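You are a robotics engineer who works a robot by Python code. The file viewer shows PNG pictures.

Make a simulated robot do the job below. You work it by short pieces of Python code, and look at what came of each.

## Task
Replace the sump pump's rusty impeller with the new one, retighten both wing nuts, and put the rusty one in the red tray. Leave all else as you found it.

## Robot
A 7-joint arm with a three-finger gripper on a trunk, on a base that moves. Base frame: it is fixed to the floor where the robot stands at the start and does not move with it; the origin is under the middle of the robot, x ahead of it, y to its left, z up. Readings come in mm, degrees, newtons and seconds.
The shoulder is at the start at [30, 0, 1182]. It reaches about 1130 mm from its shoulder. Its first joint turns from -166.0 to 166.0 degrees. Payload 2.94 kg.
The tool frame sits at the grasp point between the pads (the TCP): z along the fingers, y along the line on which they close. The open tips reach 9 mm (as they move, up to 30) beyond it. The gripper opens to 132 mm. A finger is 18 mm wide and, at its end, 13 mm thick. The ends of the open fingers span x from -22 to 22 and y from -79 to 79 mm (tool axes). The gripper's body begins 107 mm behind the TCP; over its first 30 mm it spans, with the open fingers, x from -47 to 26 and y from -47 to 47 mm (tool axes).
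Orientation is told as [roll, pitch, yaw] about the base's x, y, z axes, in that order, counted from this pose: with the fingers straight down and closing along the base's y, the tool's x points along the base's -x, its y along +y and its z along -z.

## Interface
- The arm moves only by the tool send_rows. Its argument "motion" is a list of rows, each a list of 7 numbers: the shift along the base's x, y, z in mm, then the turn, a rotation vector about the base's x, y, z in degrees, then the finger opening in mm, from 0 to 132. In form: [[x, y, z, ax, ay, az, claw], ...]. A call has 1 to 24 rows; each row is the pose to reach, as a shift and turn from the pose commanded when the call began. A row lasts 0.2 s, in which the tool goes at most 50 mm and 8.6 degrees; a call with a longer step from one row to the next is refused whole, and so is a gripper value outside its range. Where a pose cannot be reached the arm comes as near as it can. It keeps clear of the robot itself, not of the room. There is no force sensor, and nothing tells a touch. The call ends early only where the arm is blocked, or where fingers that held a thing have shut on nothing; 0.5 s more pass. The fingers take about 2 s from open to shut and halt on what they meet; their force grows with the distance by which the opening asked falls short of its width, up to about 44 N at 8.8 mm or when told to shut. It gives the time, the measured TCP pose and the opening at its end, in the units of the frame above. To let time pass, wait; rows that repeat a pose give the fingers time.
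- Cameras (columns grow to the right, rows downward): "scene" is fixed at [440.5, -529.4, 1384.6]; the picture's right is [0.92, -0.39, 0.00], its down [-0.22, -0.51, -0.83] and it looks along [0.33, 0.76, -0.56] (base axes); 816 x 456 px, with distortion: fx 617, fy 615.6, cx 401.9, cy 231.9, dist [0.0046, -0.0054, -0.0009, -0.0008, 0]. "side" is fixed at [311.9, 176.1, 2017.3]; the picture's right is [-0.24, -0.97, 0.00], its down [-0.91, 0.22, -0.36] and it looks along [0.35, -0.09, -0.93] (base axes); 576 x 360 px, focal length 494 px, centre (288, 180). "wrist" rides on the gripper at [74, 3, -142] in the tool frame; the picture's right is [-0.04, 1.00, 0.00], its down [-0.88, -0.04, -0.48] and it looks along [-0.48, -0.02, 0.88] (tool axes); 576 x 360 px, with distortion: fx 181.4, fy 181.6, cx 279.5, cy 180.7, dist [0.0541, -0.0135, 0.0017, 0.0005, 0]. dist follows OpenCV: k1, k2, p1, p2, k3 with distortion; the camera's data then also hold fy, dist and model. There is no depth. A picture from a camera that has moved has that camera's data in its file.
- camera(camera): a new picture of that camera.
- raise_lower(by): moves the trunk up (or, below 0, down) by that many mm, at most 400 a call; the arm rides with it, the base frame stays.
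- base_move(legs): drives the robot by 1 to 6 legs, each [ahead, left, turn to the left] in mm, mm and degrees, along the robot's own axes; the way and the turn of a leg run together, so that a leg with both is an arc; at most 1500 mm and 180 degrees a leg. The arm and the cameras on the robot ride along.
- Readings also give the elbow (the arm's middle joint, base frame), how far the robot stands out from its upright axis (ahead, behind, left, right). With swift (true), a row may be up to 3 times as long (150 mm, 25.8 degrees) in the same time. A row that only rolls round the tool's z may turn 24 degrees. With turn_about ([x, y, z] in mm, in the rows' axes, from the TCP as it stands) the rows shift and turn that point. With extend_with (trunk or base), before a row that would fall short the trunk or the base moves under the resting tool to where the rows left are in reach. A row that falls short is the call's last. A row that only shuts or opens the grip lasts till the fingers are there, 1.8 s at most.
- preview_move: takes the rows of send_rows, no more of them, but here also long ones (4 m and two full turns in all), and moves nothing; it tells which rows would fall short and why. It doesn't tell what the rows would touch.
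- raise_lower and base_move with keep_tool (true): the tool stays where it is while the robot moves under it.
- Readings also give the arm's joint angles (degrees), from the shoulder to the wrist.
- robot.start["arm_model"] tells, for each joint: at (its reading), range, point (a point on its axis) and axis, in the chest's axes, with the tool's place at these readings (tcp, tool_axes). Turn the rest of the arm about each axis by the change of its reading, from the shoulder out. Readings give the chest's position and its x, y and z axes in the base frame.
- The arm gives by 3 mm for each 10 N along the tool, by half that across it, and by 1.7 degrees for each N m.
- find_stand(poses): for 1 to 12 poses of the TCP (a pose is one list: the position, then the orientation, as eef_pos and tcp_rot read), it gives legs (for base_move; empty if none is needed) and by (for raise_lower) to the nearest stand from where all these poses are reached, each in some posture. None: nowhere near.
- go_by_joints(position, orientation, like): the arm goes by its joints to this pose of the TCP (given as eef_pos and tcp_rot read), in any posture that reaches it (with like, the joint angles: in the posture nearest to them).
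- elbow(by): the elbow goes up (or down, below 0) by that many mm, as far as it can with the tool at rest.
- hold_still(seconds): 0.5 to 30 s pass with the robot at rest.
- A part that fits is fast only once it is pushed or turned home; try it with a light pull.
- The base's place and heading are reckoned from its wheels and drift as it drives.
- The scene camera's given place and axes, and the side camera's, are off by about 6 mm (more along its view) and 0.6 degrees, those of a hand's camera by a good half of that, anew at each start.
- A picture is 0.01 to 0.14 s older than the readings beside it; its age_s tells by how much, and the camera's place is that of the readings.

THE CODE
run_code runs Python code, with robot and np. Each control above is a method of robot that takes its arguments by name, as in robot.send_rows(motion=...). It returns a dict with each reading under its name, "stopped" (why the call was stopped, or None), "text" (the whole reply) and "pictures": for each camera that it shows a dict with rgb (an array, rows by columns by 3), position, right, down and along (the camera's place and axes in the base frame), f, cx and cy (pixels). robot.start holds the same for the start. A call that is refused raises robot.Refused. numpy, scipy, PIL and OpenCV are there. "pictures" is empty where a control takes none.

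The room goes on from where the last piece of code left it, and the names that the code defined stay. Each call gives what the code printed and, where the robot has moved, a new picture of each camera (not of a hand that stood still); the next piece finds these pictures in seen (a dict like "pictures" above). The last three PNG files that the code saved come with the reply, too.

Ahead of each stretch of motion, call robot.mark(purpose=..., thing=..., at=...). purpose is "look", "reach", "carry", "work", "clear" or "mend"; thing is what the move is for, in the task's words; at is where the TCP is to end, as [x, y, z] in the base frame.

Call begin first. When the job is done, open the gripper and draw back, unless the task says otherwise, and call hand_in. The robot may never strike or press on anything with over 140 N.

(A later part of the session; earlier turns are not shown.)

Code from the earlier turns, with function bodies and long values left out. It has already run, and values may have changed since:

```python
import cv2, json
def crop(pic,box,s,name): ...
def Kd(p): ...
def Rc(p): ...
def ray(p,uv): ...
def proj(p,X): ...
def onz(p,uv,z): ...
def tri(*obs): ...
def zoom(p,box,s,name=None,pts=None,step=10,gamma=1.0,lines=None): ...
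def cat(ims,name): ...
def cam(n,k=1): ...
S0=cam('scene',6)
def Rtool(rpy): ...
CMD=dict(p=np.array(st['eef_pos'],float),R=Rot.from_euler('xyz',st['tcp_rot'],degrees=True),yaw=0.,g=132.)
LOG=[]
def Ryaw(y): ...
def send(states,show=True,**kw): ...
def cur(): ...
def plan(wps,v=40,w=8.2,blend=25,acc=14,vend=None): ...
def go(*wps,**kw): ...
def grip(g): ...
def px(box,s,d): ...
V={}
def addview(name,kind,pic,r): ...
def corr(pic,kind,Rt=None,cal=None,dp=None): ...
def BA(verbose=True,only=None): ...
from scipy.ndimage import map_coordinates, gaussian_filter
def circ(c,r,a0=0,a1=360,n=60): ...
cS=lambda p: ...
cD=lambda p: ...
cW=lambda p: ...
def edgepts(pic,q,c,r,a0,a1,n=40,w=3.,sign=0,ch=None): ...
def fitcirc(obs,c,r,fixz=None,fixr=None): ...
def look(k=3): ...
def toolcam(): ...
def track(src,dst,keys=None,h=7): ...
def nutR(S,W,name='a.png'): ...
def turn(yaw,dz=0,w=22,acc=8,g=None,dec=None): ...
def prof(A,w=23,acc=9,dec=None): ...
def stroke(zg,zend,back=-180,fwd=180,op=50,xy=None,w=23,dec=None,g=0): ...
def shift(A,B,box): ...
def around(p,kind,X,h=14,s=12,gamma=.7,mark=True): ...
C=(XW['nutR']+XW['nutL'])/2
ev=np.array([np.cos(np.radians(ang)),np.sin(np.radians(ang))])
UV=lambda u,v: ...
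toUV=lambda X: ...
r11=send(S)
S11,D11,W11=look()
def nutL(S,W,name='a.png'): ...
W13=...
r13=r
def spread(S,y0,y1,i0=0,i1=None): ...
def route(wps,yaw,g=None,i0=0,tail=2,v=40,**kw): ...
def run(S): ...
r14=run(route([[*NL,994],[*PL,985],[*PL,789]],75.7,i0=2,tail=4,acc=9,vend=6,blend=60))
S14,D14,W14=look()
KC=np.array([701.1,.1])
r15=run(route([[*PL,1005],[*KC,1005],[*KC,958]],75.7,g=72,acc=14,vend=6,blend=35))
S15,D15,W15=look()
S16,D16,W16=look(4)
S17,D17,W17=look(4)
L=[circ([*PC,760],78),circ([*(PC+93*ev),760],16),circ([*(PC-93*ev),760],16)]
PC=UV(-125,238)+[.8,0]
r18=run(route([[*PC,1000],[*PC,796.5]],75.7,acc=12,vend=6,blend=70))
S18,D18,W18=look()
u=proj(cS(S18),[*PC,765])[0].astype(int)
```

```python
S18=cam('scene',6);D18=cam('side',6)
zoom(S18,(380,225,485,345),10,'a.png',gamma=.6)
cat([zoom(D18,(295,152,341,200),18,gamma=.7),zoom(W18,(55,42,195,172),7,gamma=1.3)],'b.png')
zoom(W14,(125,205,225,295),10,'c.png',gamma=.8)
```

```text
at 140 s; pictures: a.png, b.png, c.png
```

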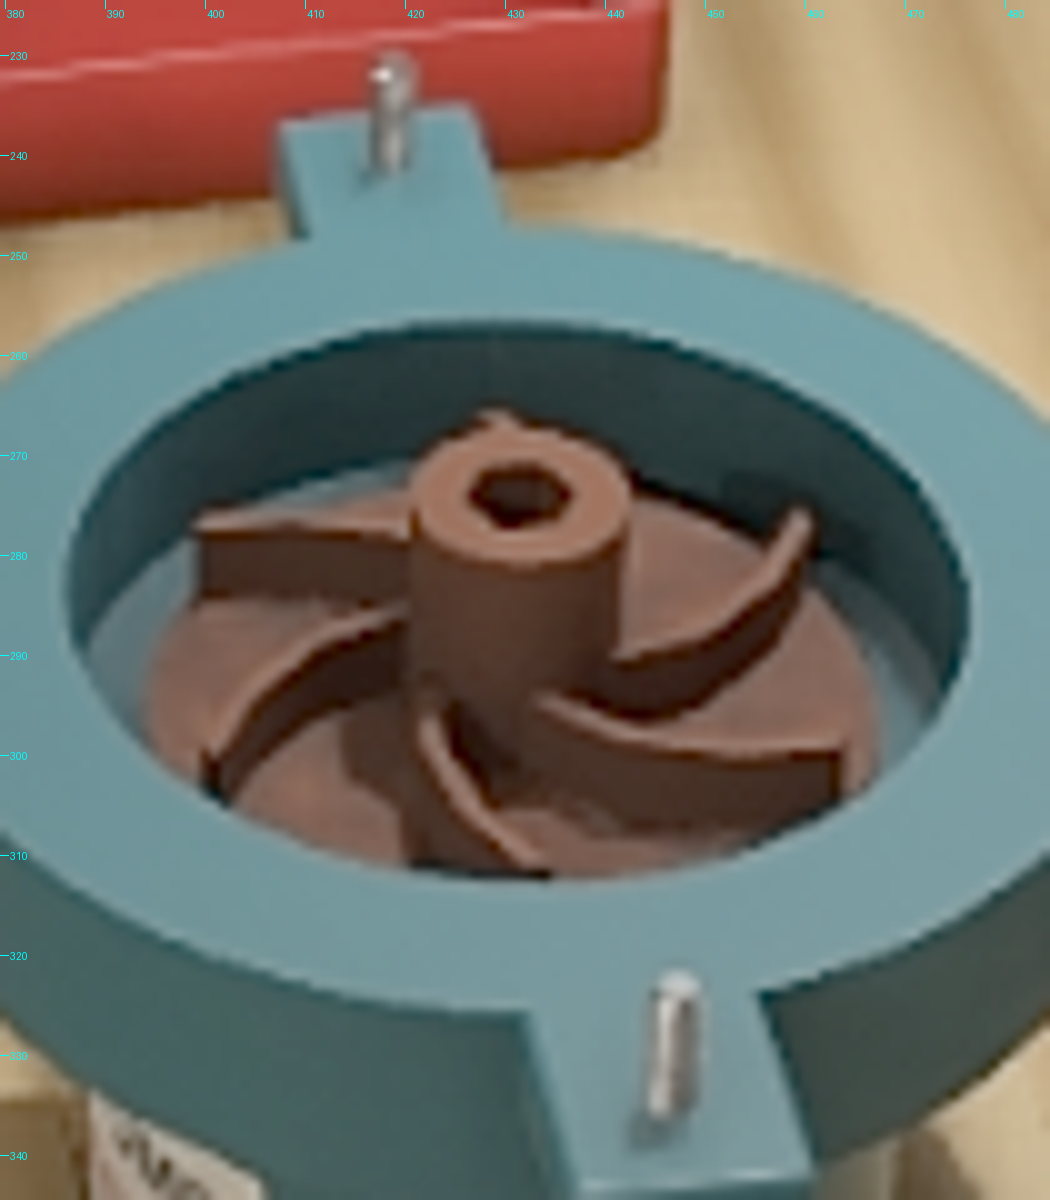

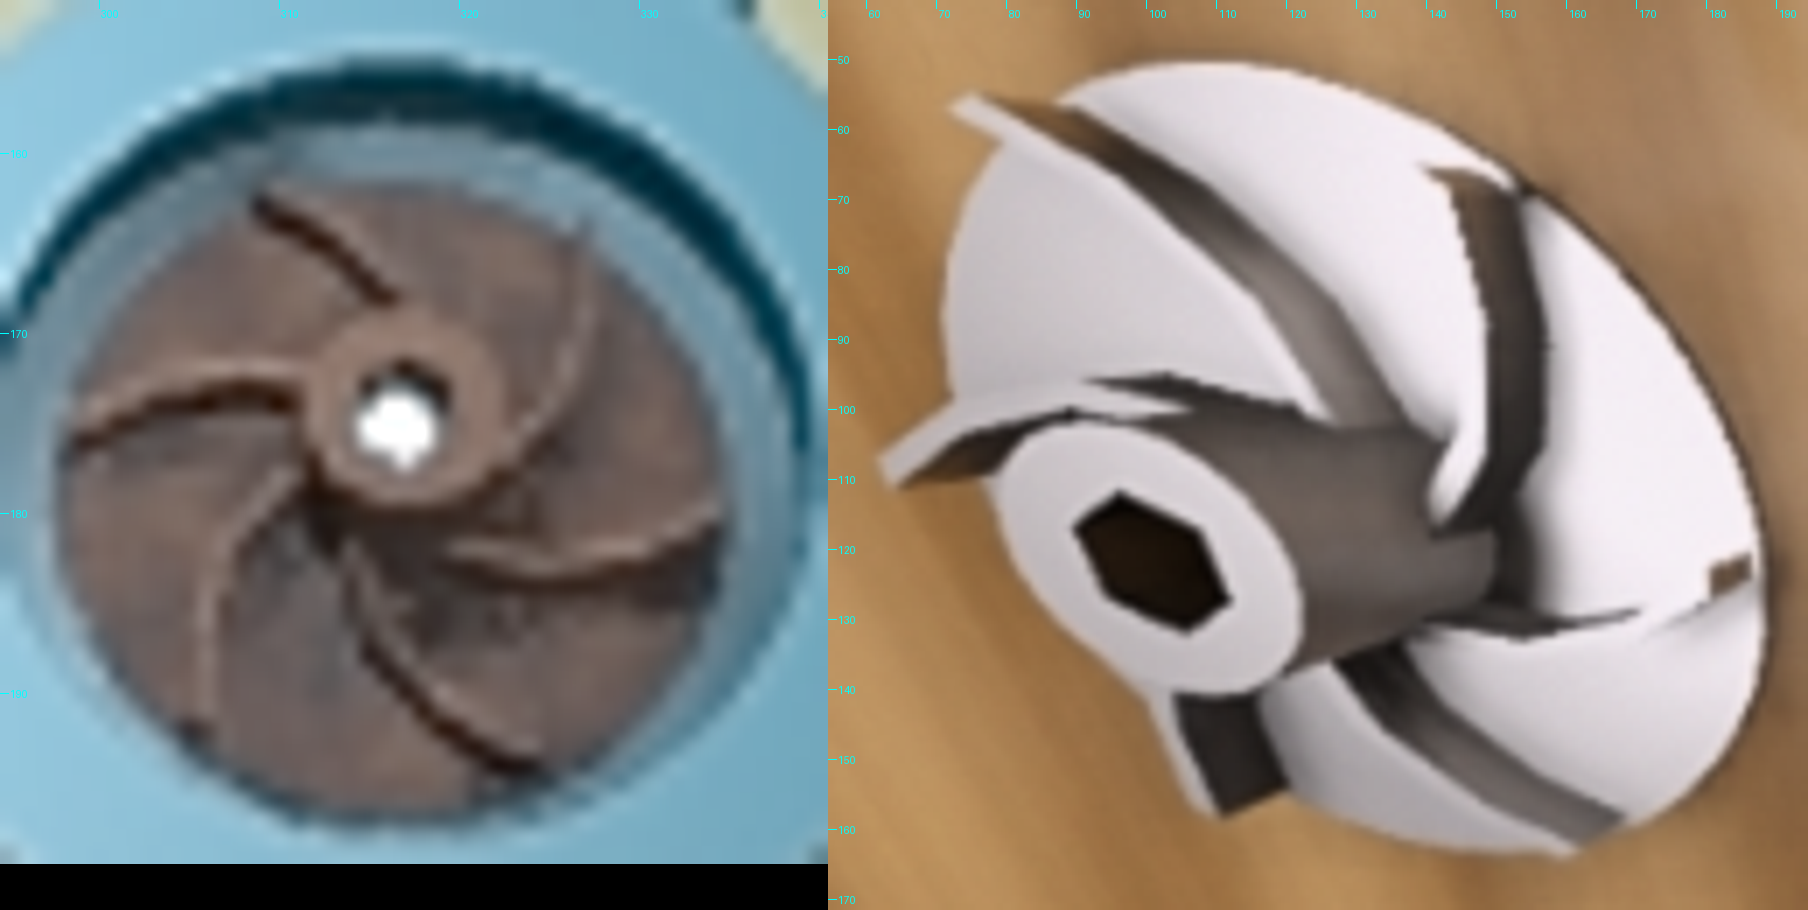

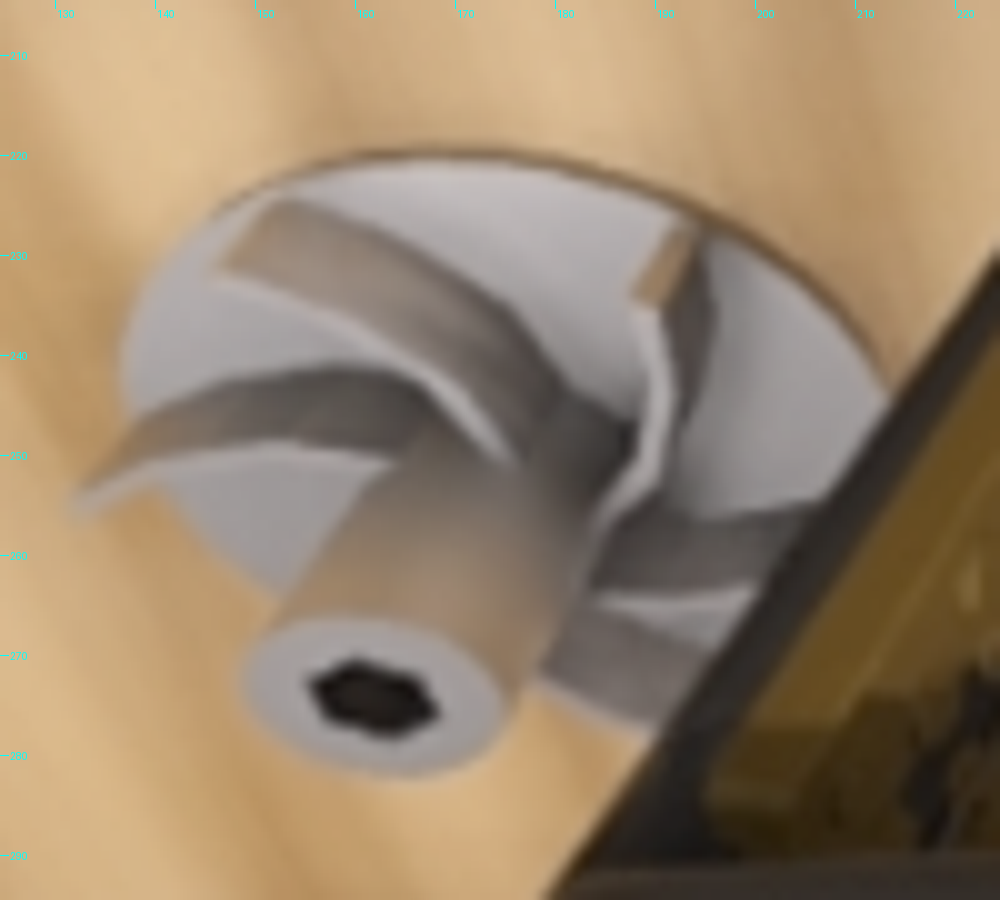

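```python
addview('W11','W',W11,r11);addview('W13','W',W13,r13);addview('W14','W',W14,r14);addview('W18','W',W18,r18);addview('W15','W',W15,r15)
track('W1','W11');track('W4','W15')
V['W11']['obs'].update(hub=(275.5,55.6),nutL=(277.1,165.3));V['W13']['obs'].update(hub=(217.8,120.2));V['W14']['obs'].update(hub=(161.9,274.3));V['W18']['obs'].update(hub=(100.8,121.8))
V['W10']['obs'].update(tFR=(330.8,25),screwR=(150.4,179.6))
V['W15']['obs'].update(nutR=(272.5,40))
XW,DP,PIN=BA(only=['nutR','nutL','knob','hub','screwR','tabL','tBR','tFR'])
TC=toolcam()
def hexang(q,U,z):
    X=np.array([onz(q,u,z) for u in U]);c=X.mean(0);d=X-c
    a=np.degrees(np.angle(np.exp(6j*np.arctan2(d[:,1],d[:,0])).mean()))/6
    return c,np.linalg.norm(d,axis=1).mean().round(2),a.round(1)
U=list(px((55,42),7,dict(enumerate([(1120-828,490),(1200-828,531),(1232-828,601),(1188-828,634),(1106-828,599),(1072-828,527)]))).values())
print('new hex',hexang(cW(W18),U,XW['hub'][2]))
U=list(px((55,42),7,dict(enumerate([(958-828,101),(1424-828,170),(1710-828,583),(1570-828,853),(1212-828,812),(887-828,474)]))).values())
for z in (770,772,774,776): print('new vanes',hexang(cW(W18),U,z))
hb=tri((cS(S18),(431.5,274)),(cD(D18),(316.9,173.9)));print('old hub',hb)
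U=list(px((295,152),18,dict(enumerate([(258,188),(587,222),(715,505),(545,762),(205,725),(70,422)]))).values())
print('old vanes',hexang(cD(D18),U,910))
o,v=ray(cS(S18),(431.5,274));t=((C[:2]-o[:2])@v[:2])/(v[:2]@v[:2]);print('on axis',o+t*v)
for z in (908,910,912):
  for u in [(399.3,277),(428,265.5),(459.5,275.5),(463.5,299.2),(399.5,299)]:
    X=onz(cS(S18),u,z)-C;print(z,np.hypot(*X[:2]).round(1),(np.degrees(np.arctan2(X[1],X[0]))%60).round(1),end=' | ')
  print()
q=cW(W18);print(fitcirc([(q,edgepts(W18,q,XW['hub'],13,0,360,w=4))],XW['hub'],13,fixz=XW['hub'][2]))
```

```text
S0 rms 0.15 {}
S0 pad [[-0.1, -0.1], [0.2, -0.5]]
D0 rms 0.19 {}
W0 rms 0.23 {}
W0 pad [[-0.4, -0.2], [-0.3, -0.3], [-0.0, -0.0], [-0.2, -0.2], [-0.4, -0.1], [-0.0, -0.0]]
W1 rms 0.14 {}
W1 tool [[0.3, -0.6], [0.5, -0.1], [0.1, 0.8], [-0.2, -0.5], [-0.2, -0.3], [-0.0, 0.3]]
W1 pad [[-0.4, 0.1], [-0.1, 0.2], [-0.2, -0.1]]
S1 tool [[0.1, 0.2], [-0.1, -0.3], [-0.1, -0.3], [0.3, 1.5], [0.7, -0.6], [0.0, -0.7]]
S1 pad [[-0.3, -0.3], [-0.2, -0.0], [-0.1, 0.3]]
W2 rms 0.23 {'circ': array([ 0.7, -0.2])}
S2 tool [[-0.3, 0.1], [-0.6, 0.1], [-0.2, 0.2], [-0.1, -0.0]]
W4 rms 0.18 {}
W9 rms 0.11 {}
W10 rms 0.14 {}
W11 rms 0.12 {}
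W13 rms 0.18 {}
W14 rms 0.19 {}
W18 rms 0.06 {}
W15 rms 0.18 {}
{'S': array([ -2.87,  -1.73, -16.53,  -0.22,   0.2 ,   0.59]), 'D': array([ 3.05,  1.75, -3.93,  0.36, -0.3 ,  0.08]), 'W': array([-0.42,  1.59,  9.39, -0.05, -0.34, -0.27])}
{'0': array([-0.04, -0.02, -0.25, -0.05,  0.09,  0.02]), '1': array([-0.06, -0.59, -0.15, -0.01, -0.  , -0.03]), '10': array([-0.24,  0.34,  0.23,  0.03,  0.01,  0.06]), '11': array([-0.26,  0.34, -0.01,  0.02, -0.01, -0.04]), '13': array([ 0.36, -0.21, -0.12, -0.03, -0.05, -0.01]), '14': array([ 0.01,  0.52,  0.6 ,  0.06, -0.04,  0.04]), '15': array([ 0.43, -0.29,  0.15, -0.03, -0.06,  0.02]), '18': array([-0.23, -0.14, -0.21, -0.01,  0.03, -0.01]), '2': array([ 0.98, -0.52, -0.26, -0.02,  0.03,  0.03]), '4': array([-0.85,  0.61, -0.13,  0.07,  0.08, -0.05]), '9': array([ 0.09,  0.02,  0.18, -0.04,  0.02, -0.02])}
[ 10.26  29.59   0.44  30.27 -25.45  30.76 -50.43   8.88  65.64   8.53  16.97  30.72]
[0.45 0.26 1.36 0.26 1.32 0.29 1.31 0.2  0.33 0.96 0.25 1.25]
hub [749.74 185.11 792.47] [0.5  0.37 1.34]
knob [700.51  -0.47 953.62] [0.53 0.51 1.23]
nutL [723.54  89.79 934.11] [0.36 0.38 1.17]
nutR [677.5  -90.92 934.86] [0.3  0.31 1.16]
screwR [677.14 -94.69 759.72] [0.42 0.4  1.32]
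tBR [1066.45 -307.87  756.47] [2.19 1.65 2.44]
tFR [ 484.66 -163.24  758.04] [0.53 0.49 1.47]
tabL [660.71 533.43 757.33] [1.01 1.46 1.7 ]
[[  67.28    3.37 -134.28]
 [  68.59    2.39 -134.84]
 [  67.96    3.08 -135.66]]
new hex (array([750.4 , 185.55, 792.47]), np.float64(7.2), np.float64(12.8))
new vanes (array([751.22, 185.37, 770.  ]), np.float64(45.23), np.float64(-23.9))
new vanes (array([749.6, 185.5, 772. ]), np.float64(44.68), np.float64(-23.9))
new vanes (array([747.99, 185.64, 774.  ]), np.float64(44.13), np.float64(-23.9))
new vanes (array([746.37, 185.77, 776.  ]), np.float64(43.58), np.float64(-23.9))
old hub (array([700.91,  -0.27, 931.71]), [0.3, 0.3])
old vanes (array([700.27,  -0.51, 910.  ]), np.float64(44.25), np.float64(9.5))
on axis [700.58  -0.25 931.62]
908 46.2 6.1 | 908 48.9 9.5 | 908 47.1 13.5 | 908 43.8 10.9 | 908 43.8 4.2 | 
910 44.9 8.9 | 910 46.3 9.8 | 910 45.3 11.1 | 910 44.7 8.0 | 910 44.9 6.9 | 
912 43.7 11.8 | 912 43.6 10.1 | 912 43.7 8.5 | 912 45.6 5.2 | 912 46.1 9.5 | 
(array([750.42, 185.5 , 792.47,  13.77]), np.float64(0.11))
at 140 s; pictures: none, as the robot has not moved
```

```python
robot.mark(purpose='clear',thing='pump cover',at=[*PC,840])
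send([[*PC,798,75.7,0],[*PC,798,75.7,72],[*PC,810,75.7,72],[*PC,840,75.7,72]])
Wc=cam('wrist');rc=LOG[-1]
KI=np.array([701.3,-.5])
robot.mark(purpose='reach',thing='rusty impeller',at=[*KI,943.5])
r19=run(route([[*PC,995],[*KI,995],[*KI,943.5]],75.7,g=46,acc=16,vend=6,blend=45))
S19,D19,W19=look(4)
def hubview(S,W,name='a.png',z=12.8): cat([zoom(S,(385,230,480,320),9,gamma=.6),zoom(W,(230,110,330,210),8,gamma=.7,lines=[proj(TC,circ([0,0,z],13.75))])],name)
hubview(S19,W19)
print(shift(S18,S19,(315,295,345,322)))
```

```text
4 rows cmd [638.7 261.2 840.   75.7  72. ] -> [636.5, 261.3, 841.2] [-0.1, -0.1, 75.7] open 72.0 j [-23.2, 38.5, 28.0, 74.3, 0.1, 38.7, -52.6] t 141.5  
16 rows cmd [701.3  -0.5 943.5  75.7  46. ] -> [698.9, -1.3, 945.4] [0.0, 0.0, 75.7] open 45.9 j [0.2, 31.7, 24.8, 75.3, 0.1, 47.8, -76.0] t 145.1  
(array([-0.9 ,  0.39]), np.float64(0.99))
at 145 s; pictures: scene, wrist, side, a.png
```

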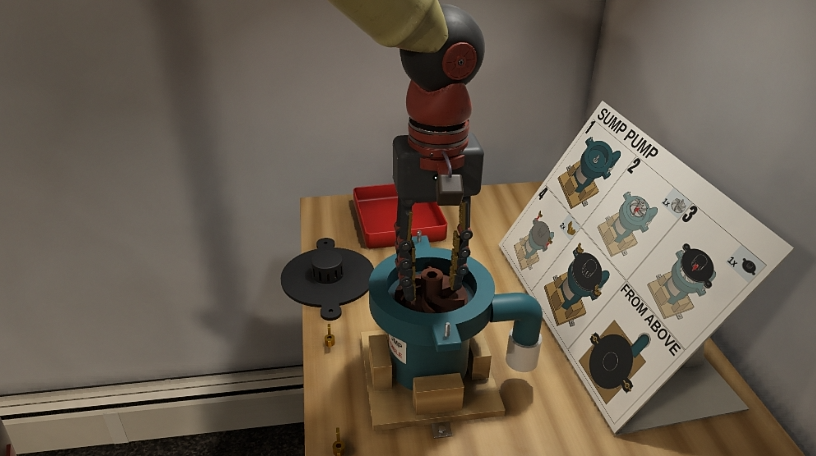

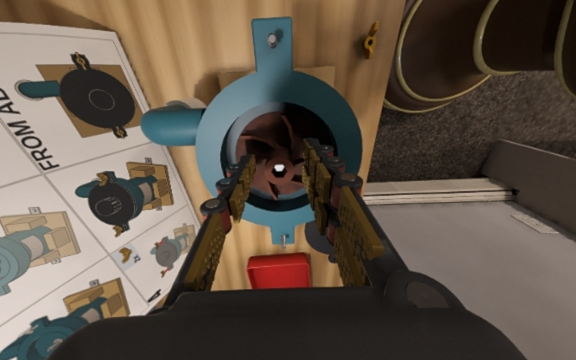

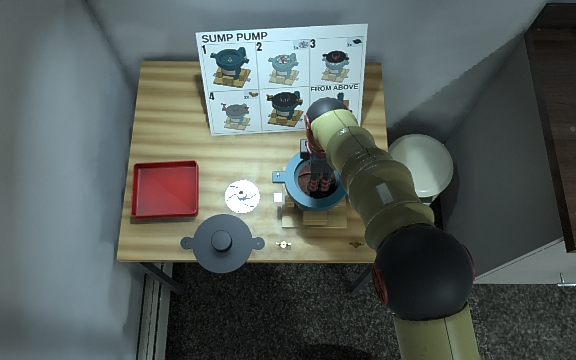

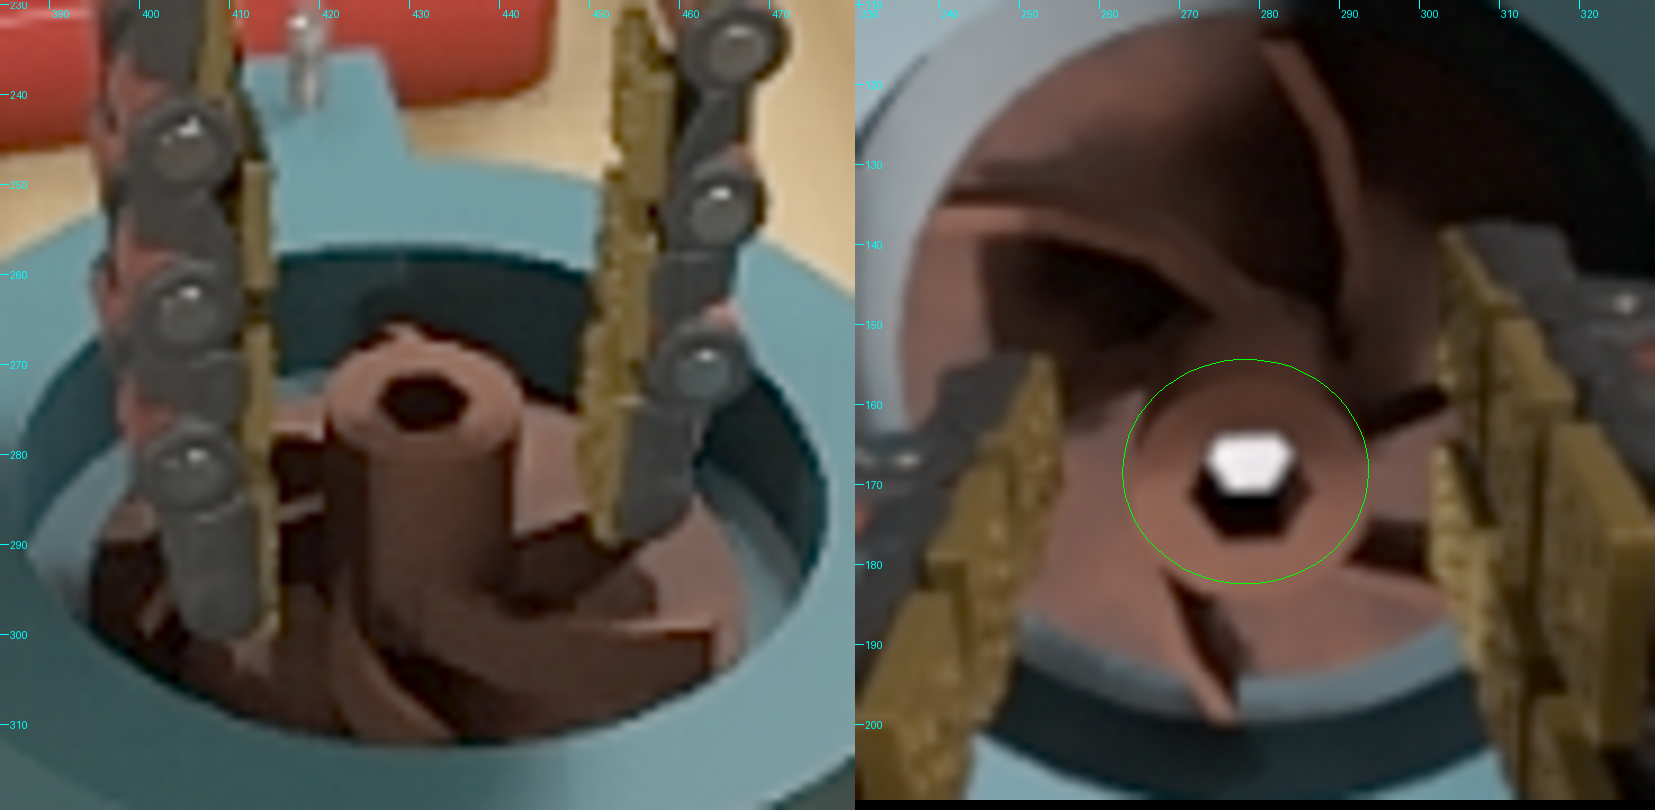

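```python
print(onz(TC,(279,170.2),13.3))
KI=np.array([701.6,.7])
robot.mark(purpose='reach',thing='rusty impeller',at=[*KI,943.5])
r20=send([[*KI,943.5,75.7,38],[*KI,943.5,75.7,0]])
S20,D20,W20=look(4)
hubview(S20,W20,'a.png')
robot.mark(purpose='work',thing='rusty impeller',at=[*KI,962])
r21=send([[*KI,943.5+d,75.7,0] for d in(2,4.5,7.5,11,15,18.5)])
S21,D21,W21=look(4)
hubview(S21,W21,'b.png')
```

```text
[-1.42  0.51 13.3 ]
2 rows cmd [701.6   0.7 943.5  75.7   0. ] -> [701.4, 0.5, 943.8] [0.0, 0.1, 75.7] open 25.2 j [0.0, 32.8, 22.6, 76.6, -0.1, 47.6, -75.7] t 146.5  
6 rows cmd [701.6   0.7 962.   75.7   0. ] -> [700.4, 0.4, 960.6] [-0.1, 0.1, 75.8] open 25.2 j [0.0, 31.6, 22.1, 77.0, -0.1, 48.8, -75.7] t 148.0
at 148 s; pictures: scene, wrist, side, a.png, b.png
```

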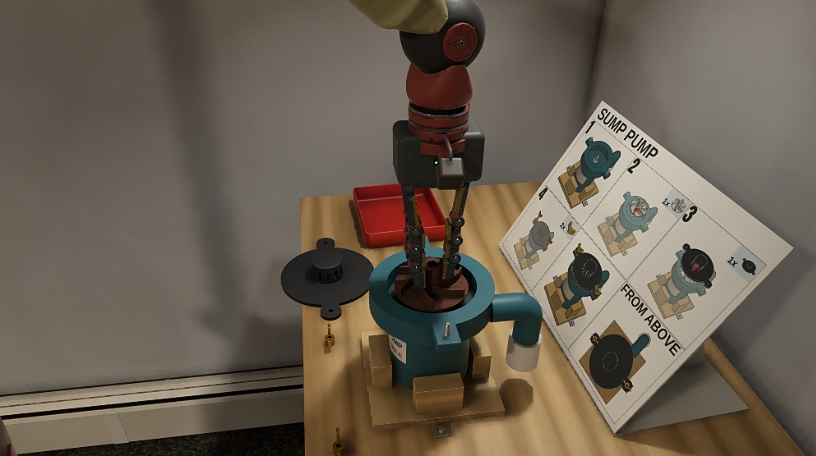

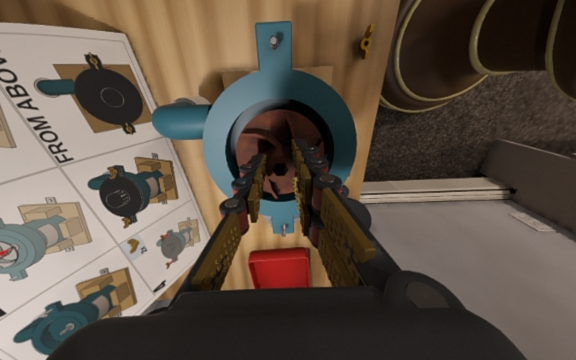

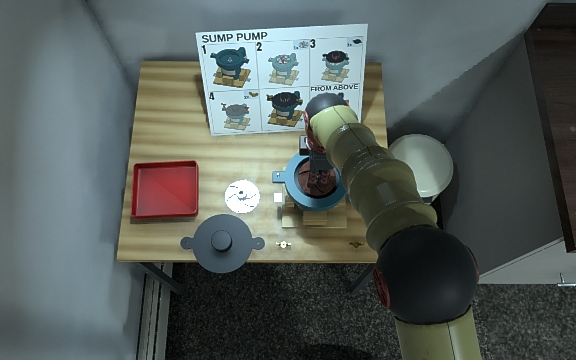

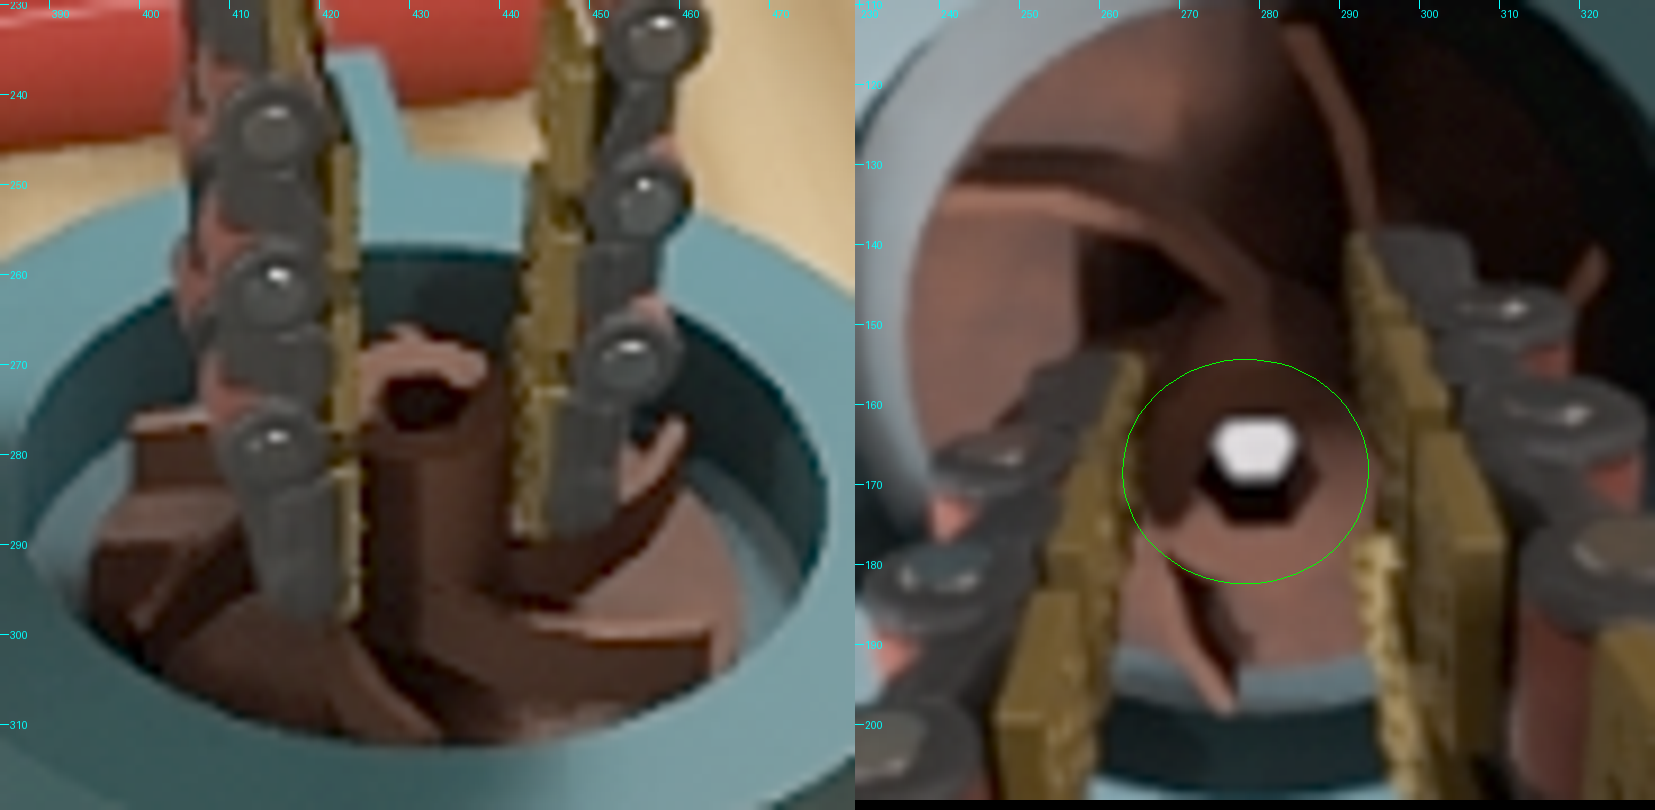

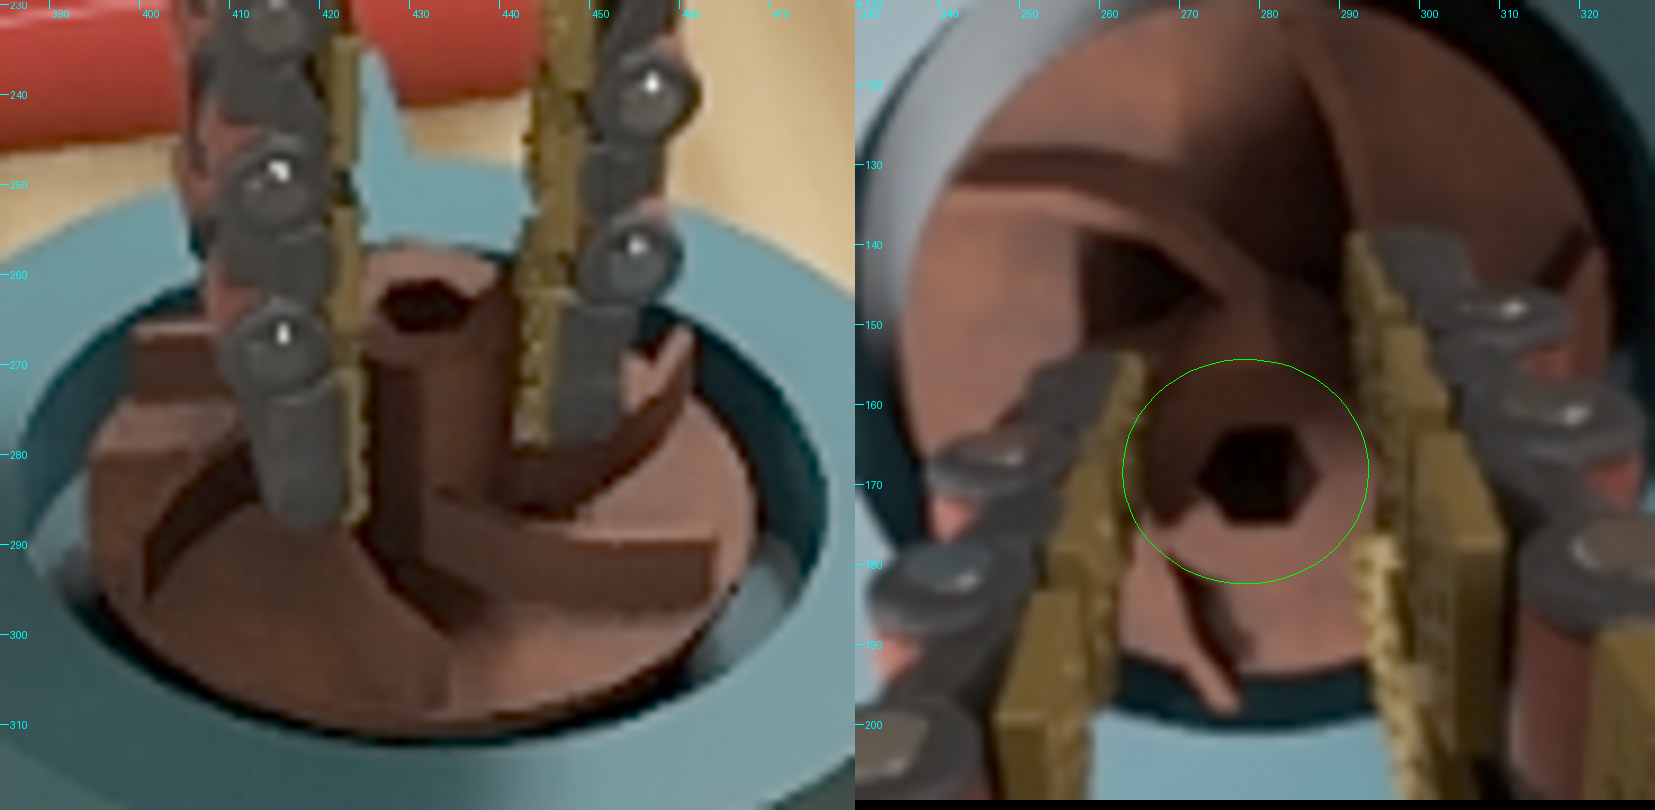

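```python
PT=UV(8,382)+[.8,0];print(PT)
S=[[*KI,968,75.7,0],[*KI,977,75.7,0]]
save=dict(CMD);CMD['p']=np.array([*KI,977.])
S+=route([[*KI,1018],[*PT,1008],[*PT,808]],25,i0=2,tail=4,acc=12,vend=6,blend=90,v=45)
CMD.update(save)
rows=[[float(x) for x in [*(np.array(s[:3])-CMD['p']),0,0,s[3]-CMD['yaw'],0]] for s in S]
pv=robot.preview_move(motion=rows)['text'];print(len(S),pv)
print(np.array([[*toUV(np.array(s)),s[2]] for s in S]).round())
if pv.startswith('every row is in reach'):
    robot.mark(purpose='carry',thing='rusty impeller',at=[*PT,808])
    r22=run(S)
    S22,D22,W22=look(4)
    cat([zoom(S22,(345,160,455,255),8,gamma=.6),zoom(S22,(400,250,465,315),12,gamma=.6)],'a.png')
    zoom(D22,(295,152,341,200),18,'b.png')
```

```text
[803.09 368.06]
21 every row is in reach
[[   1.    1.  968.]
 [   1.    1.  977.]
 [   1.    1.  989.]
 [   1.    4. 1009.]
 [   1.   30. 1017.]
 [   2.   73. 1016.]
 [   3.  116. 1015.]
 [   4.  160. 1014.]
 [   5.  203. 1013.]
 [   6.  247. 1012.]
 [   7.  290. 1010.]
 [   8.  329. 1005.]
 [   8.  357.  989.]
 [   9.  375.  963.]
 [   9.  382.  929.]
 [   9.  382.  895.]
 [   9.  382.  866.]
 [   9.  382.  843.]
 [   9.  382.  825.]
 [   9.  382.  814.]
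 [   9.  382.  808.]]
21 rows cmd [803.1 368.1 808.   25.    0. ] -> [804.5, 368.6, 811.0] [-0.1, 0.1, 25.0] open 25.2 j [-25.5, 82.2, 2.7, 25.5, 0.0, 69.2, 0.5] t 152.8
at 153 s; pictures: scene, wrist, side, a.png, b.png
```

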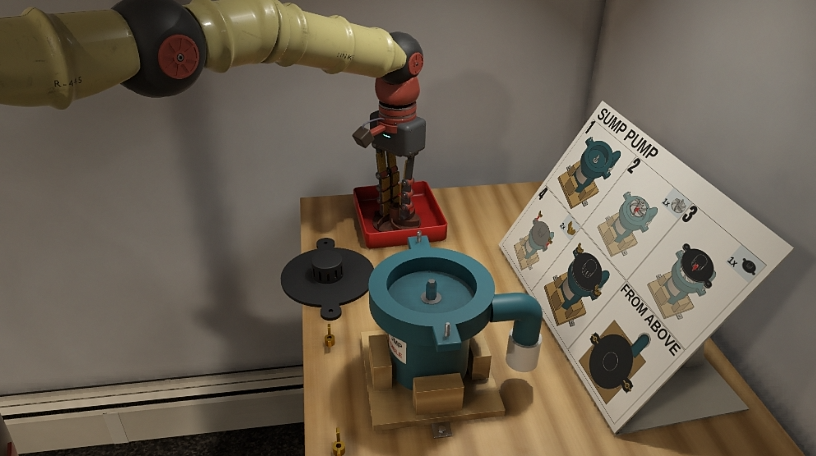

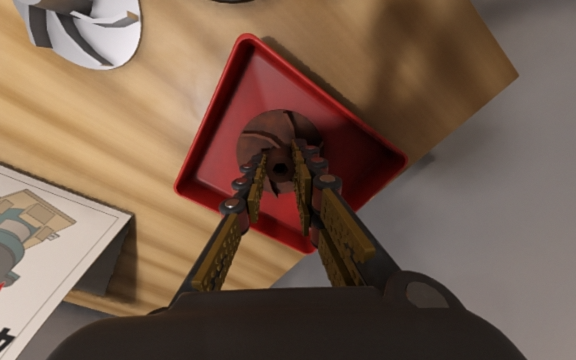

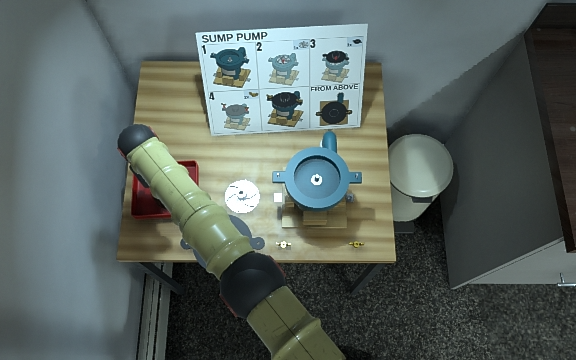

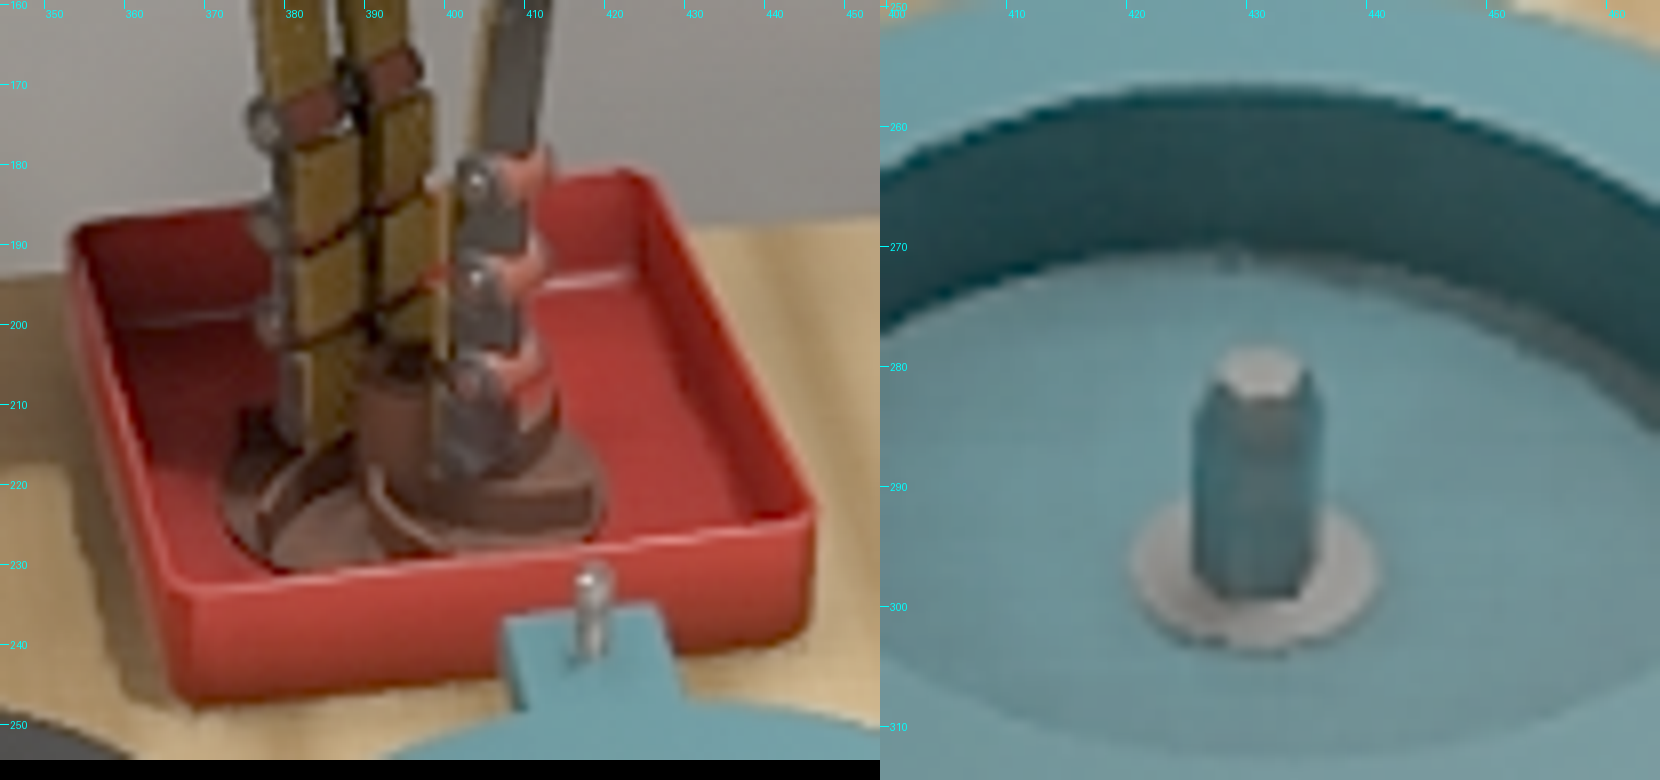

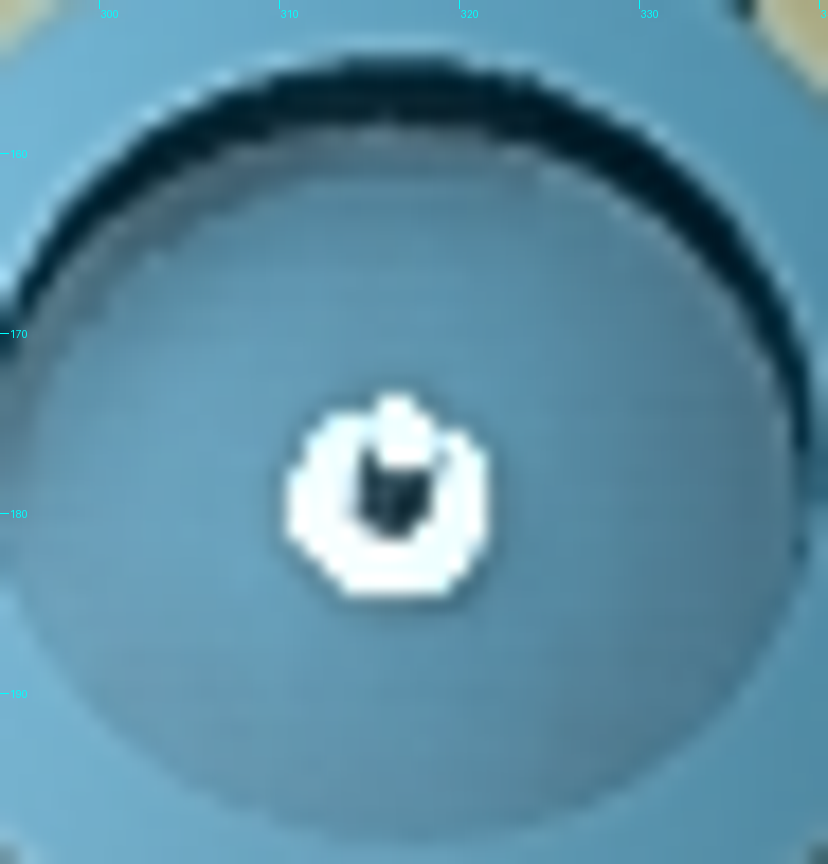

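```python
robot.mark(purpose='clear',thing='rusty impeller',at=[*PT,860])
send([[*PT,808,25,48]])
NI=np.array([751.,185.8])
robot.mark(purpose='reach',thing='new impeller',at=[*NI,803.5])
r23=run(route([[*PT,868],[*NI,862],[*NI,803.5]],-17.3,g=48,i0=2,tail=3,acc=12,vend=6,blend=30))
S23,D23,W23=look(4)
zoom(W23,(220,100,340,220),9,'a.png',gamma=1,lines=[proj(TC,circ([0,0,12.8],13.75))])
zoom(S23,(345,160,455,255),8,'b.png',gamma=.6)
print(shift(S0,S23,(350,215,385,252)))
```

```text
1 rows cmd [803.1 368.1 808.   25.   48. ] -> [803.2, 368.3, 807.3] [-0.1, 0.0, 24.9] open 47.5 j [-25.5, 82.6, 2.5, 25.1, 0.0, 69.4, 0.5] t 153.7  
12 rows cmd [751.  185.8 803.5 -17.3  48. ] -> [749.3, 185.9, 804.9] [-0.4, -0.1, -17.4] open 47.5 j [-14.5, 53.4, 22.4, 57.2, -0.3, 46.8, 32.1] t 156.5  
(array([0.08, 0.12]), np.float64(0.87))
at 157 s; pictures: scene, wrist, side, a.png, b.png
```

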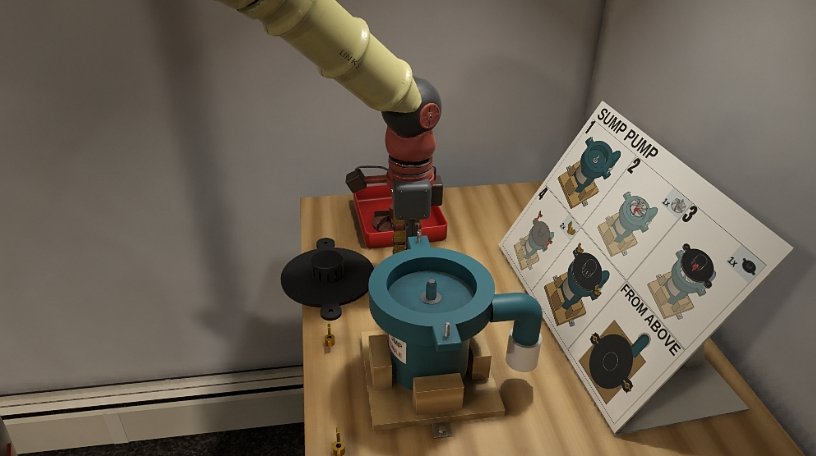

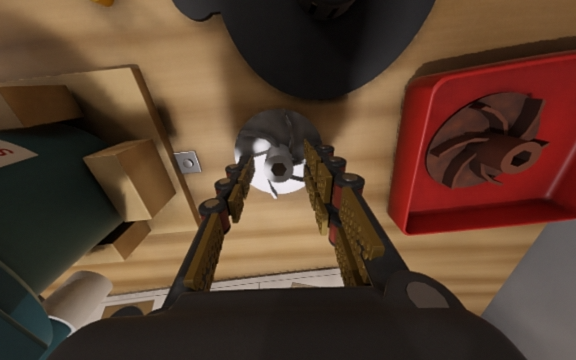

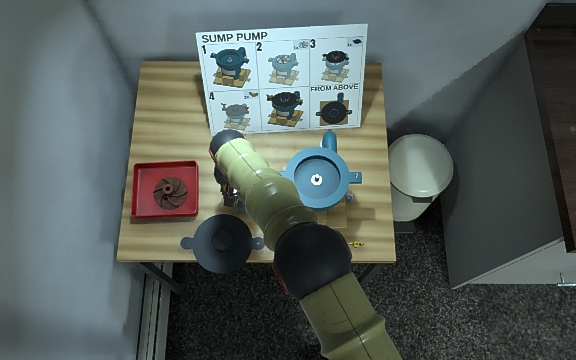

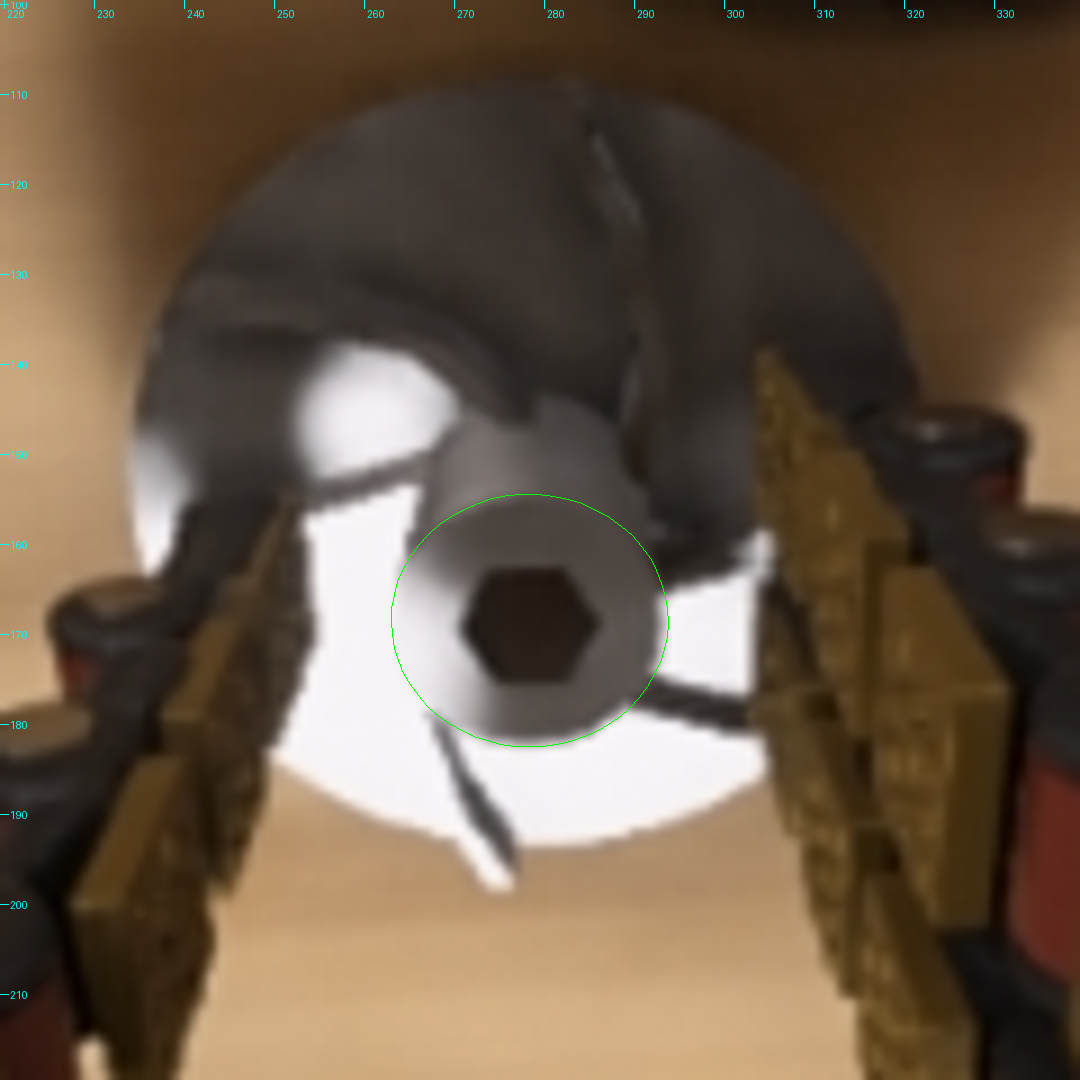

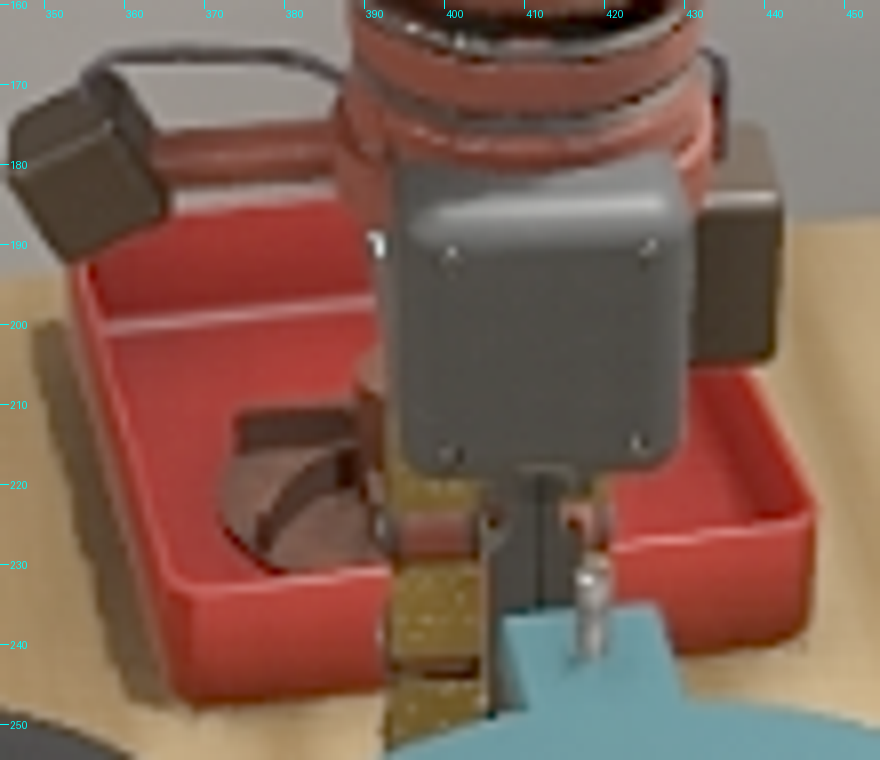

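```python
r24=grip(0)
W24=cam('wrist',3)
assert abs(r24['opening']-25.2)<1.5
robot.mark(purpose='carry',thing='new impeller',at=[*KI,975])
r25=run(route([[*NI,1012],[*KI,1008],[*KI,975]],75.7,i0=3,tail=4,acc=12,vend=5,blend=45))
S25,D25,W25=look(4)
def hexfit(W,z=12.8,c0=(0,1)):
    g=cv2.cvtColor(W['rgb'],cv2.COLOR_RGB2GRAY).astype(float);g=np.log(g+8);g=gaussian_filter(g,.5)
    def sc(x):
        a=np.radians(x[2]+90+60*np.arange(7));out=[]
        for dr in(.7,-.7):
            Vx=np.c_[x[0]+(x[3]+dr)*np.cos(a),x[1]+(x[3]+dr)*np.sin(a),z+0*a]
            Pp=np.array([Vx[i]*(1-t)+Vx[i+1]*t for i in range(6) for t in np.linspace(.1,.9,7)])
            out.append(map_coordinates(g,proj(TC,Pp).T[::-1],order=3))
        return -(out[0]-out[1]).mean()
    from scipy.optimize import minimize
    x0=np.array([*c0,0,7.2]);s=minimize(sc,x0,method='Nelder-Mead',options=dict(initial_simplex=np.vstack([x0,x0+np.diag([.6,.6,4,.4])])));return s.x.round(2)
print('old',hexfit(W21),hexfit(W22),'new',hexfit(W23),hexfit(W24),hexfit(W25))
hubview(S25,W25)
cat([zoom(W,(240,10,310,80),9) for W in (W20,W21,W25)],'b.png')
```

```text
1 rows cmd [751.  185.8 803.5 -17.3   0. ] -> [749.5, 185.7, 804.6] [-0.3, 0.0, -17.4] open 25.0 j [-14.4, 53.4, 22.4, 57.2, -0.1, 46.7, 31.8] t 157.9  
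18 rows cmd [701.6   0.7 975.   75.7   0. ] -> [700.0, -0.2, 974.2] [0.1, -0.1, 75.8] open 25.0 j [0.2, 29.5, 24.5, 74.8, 0.2, 50.8, -76.0] t 162.0  
old [-0.08  1.43  0.17  6.83] [-0.44  1.44 -0.5   7.06] new [-0.11 -0.06 -0.2   7.03] [-1.01  1.36  3.33  7.07] [-0.88  1.26  2.89  6.87]
at 162 s; pictures: scene, wrist, side, a.png, b.png
```

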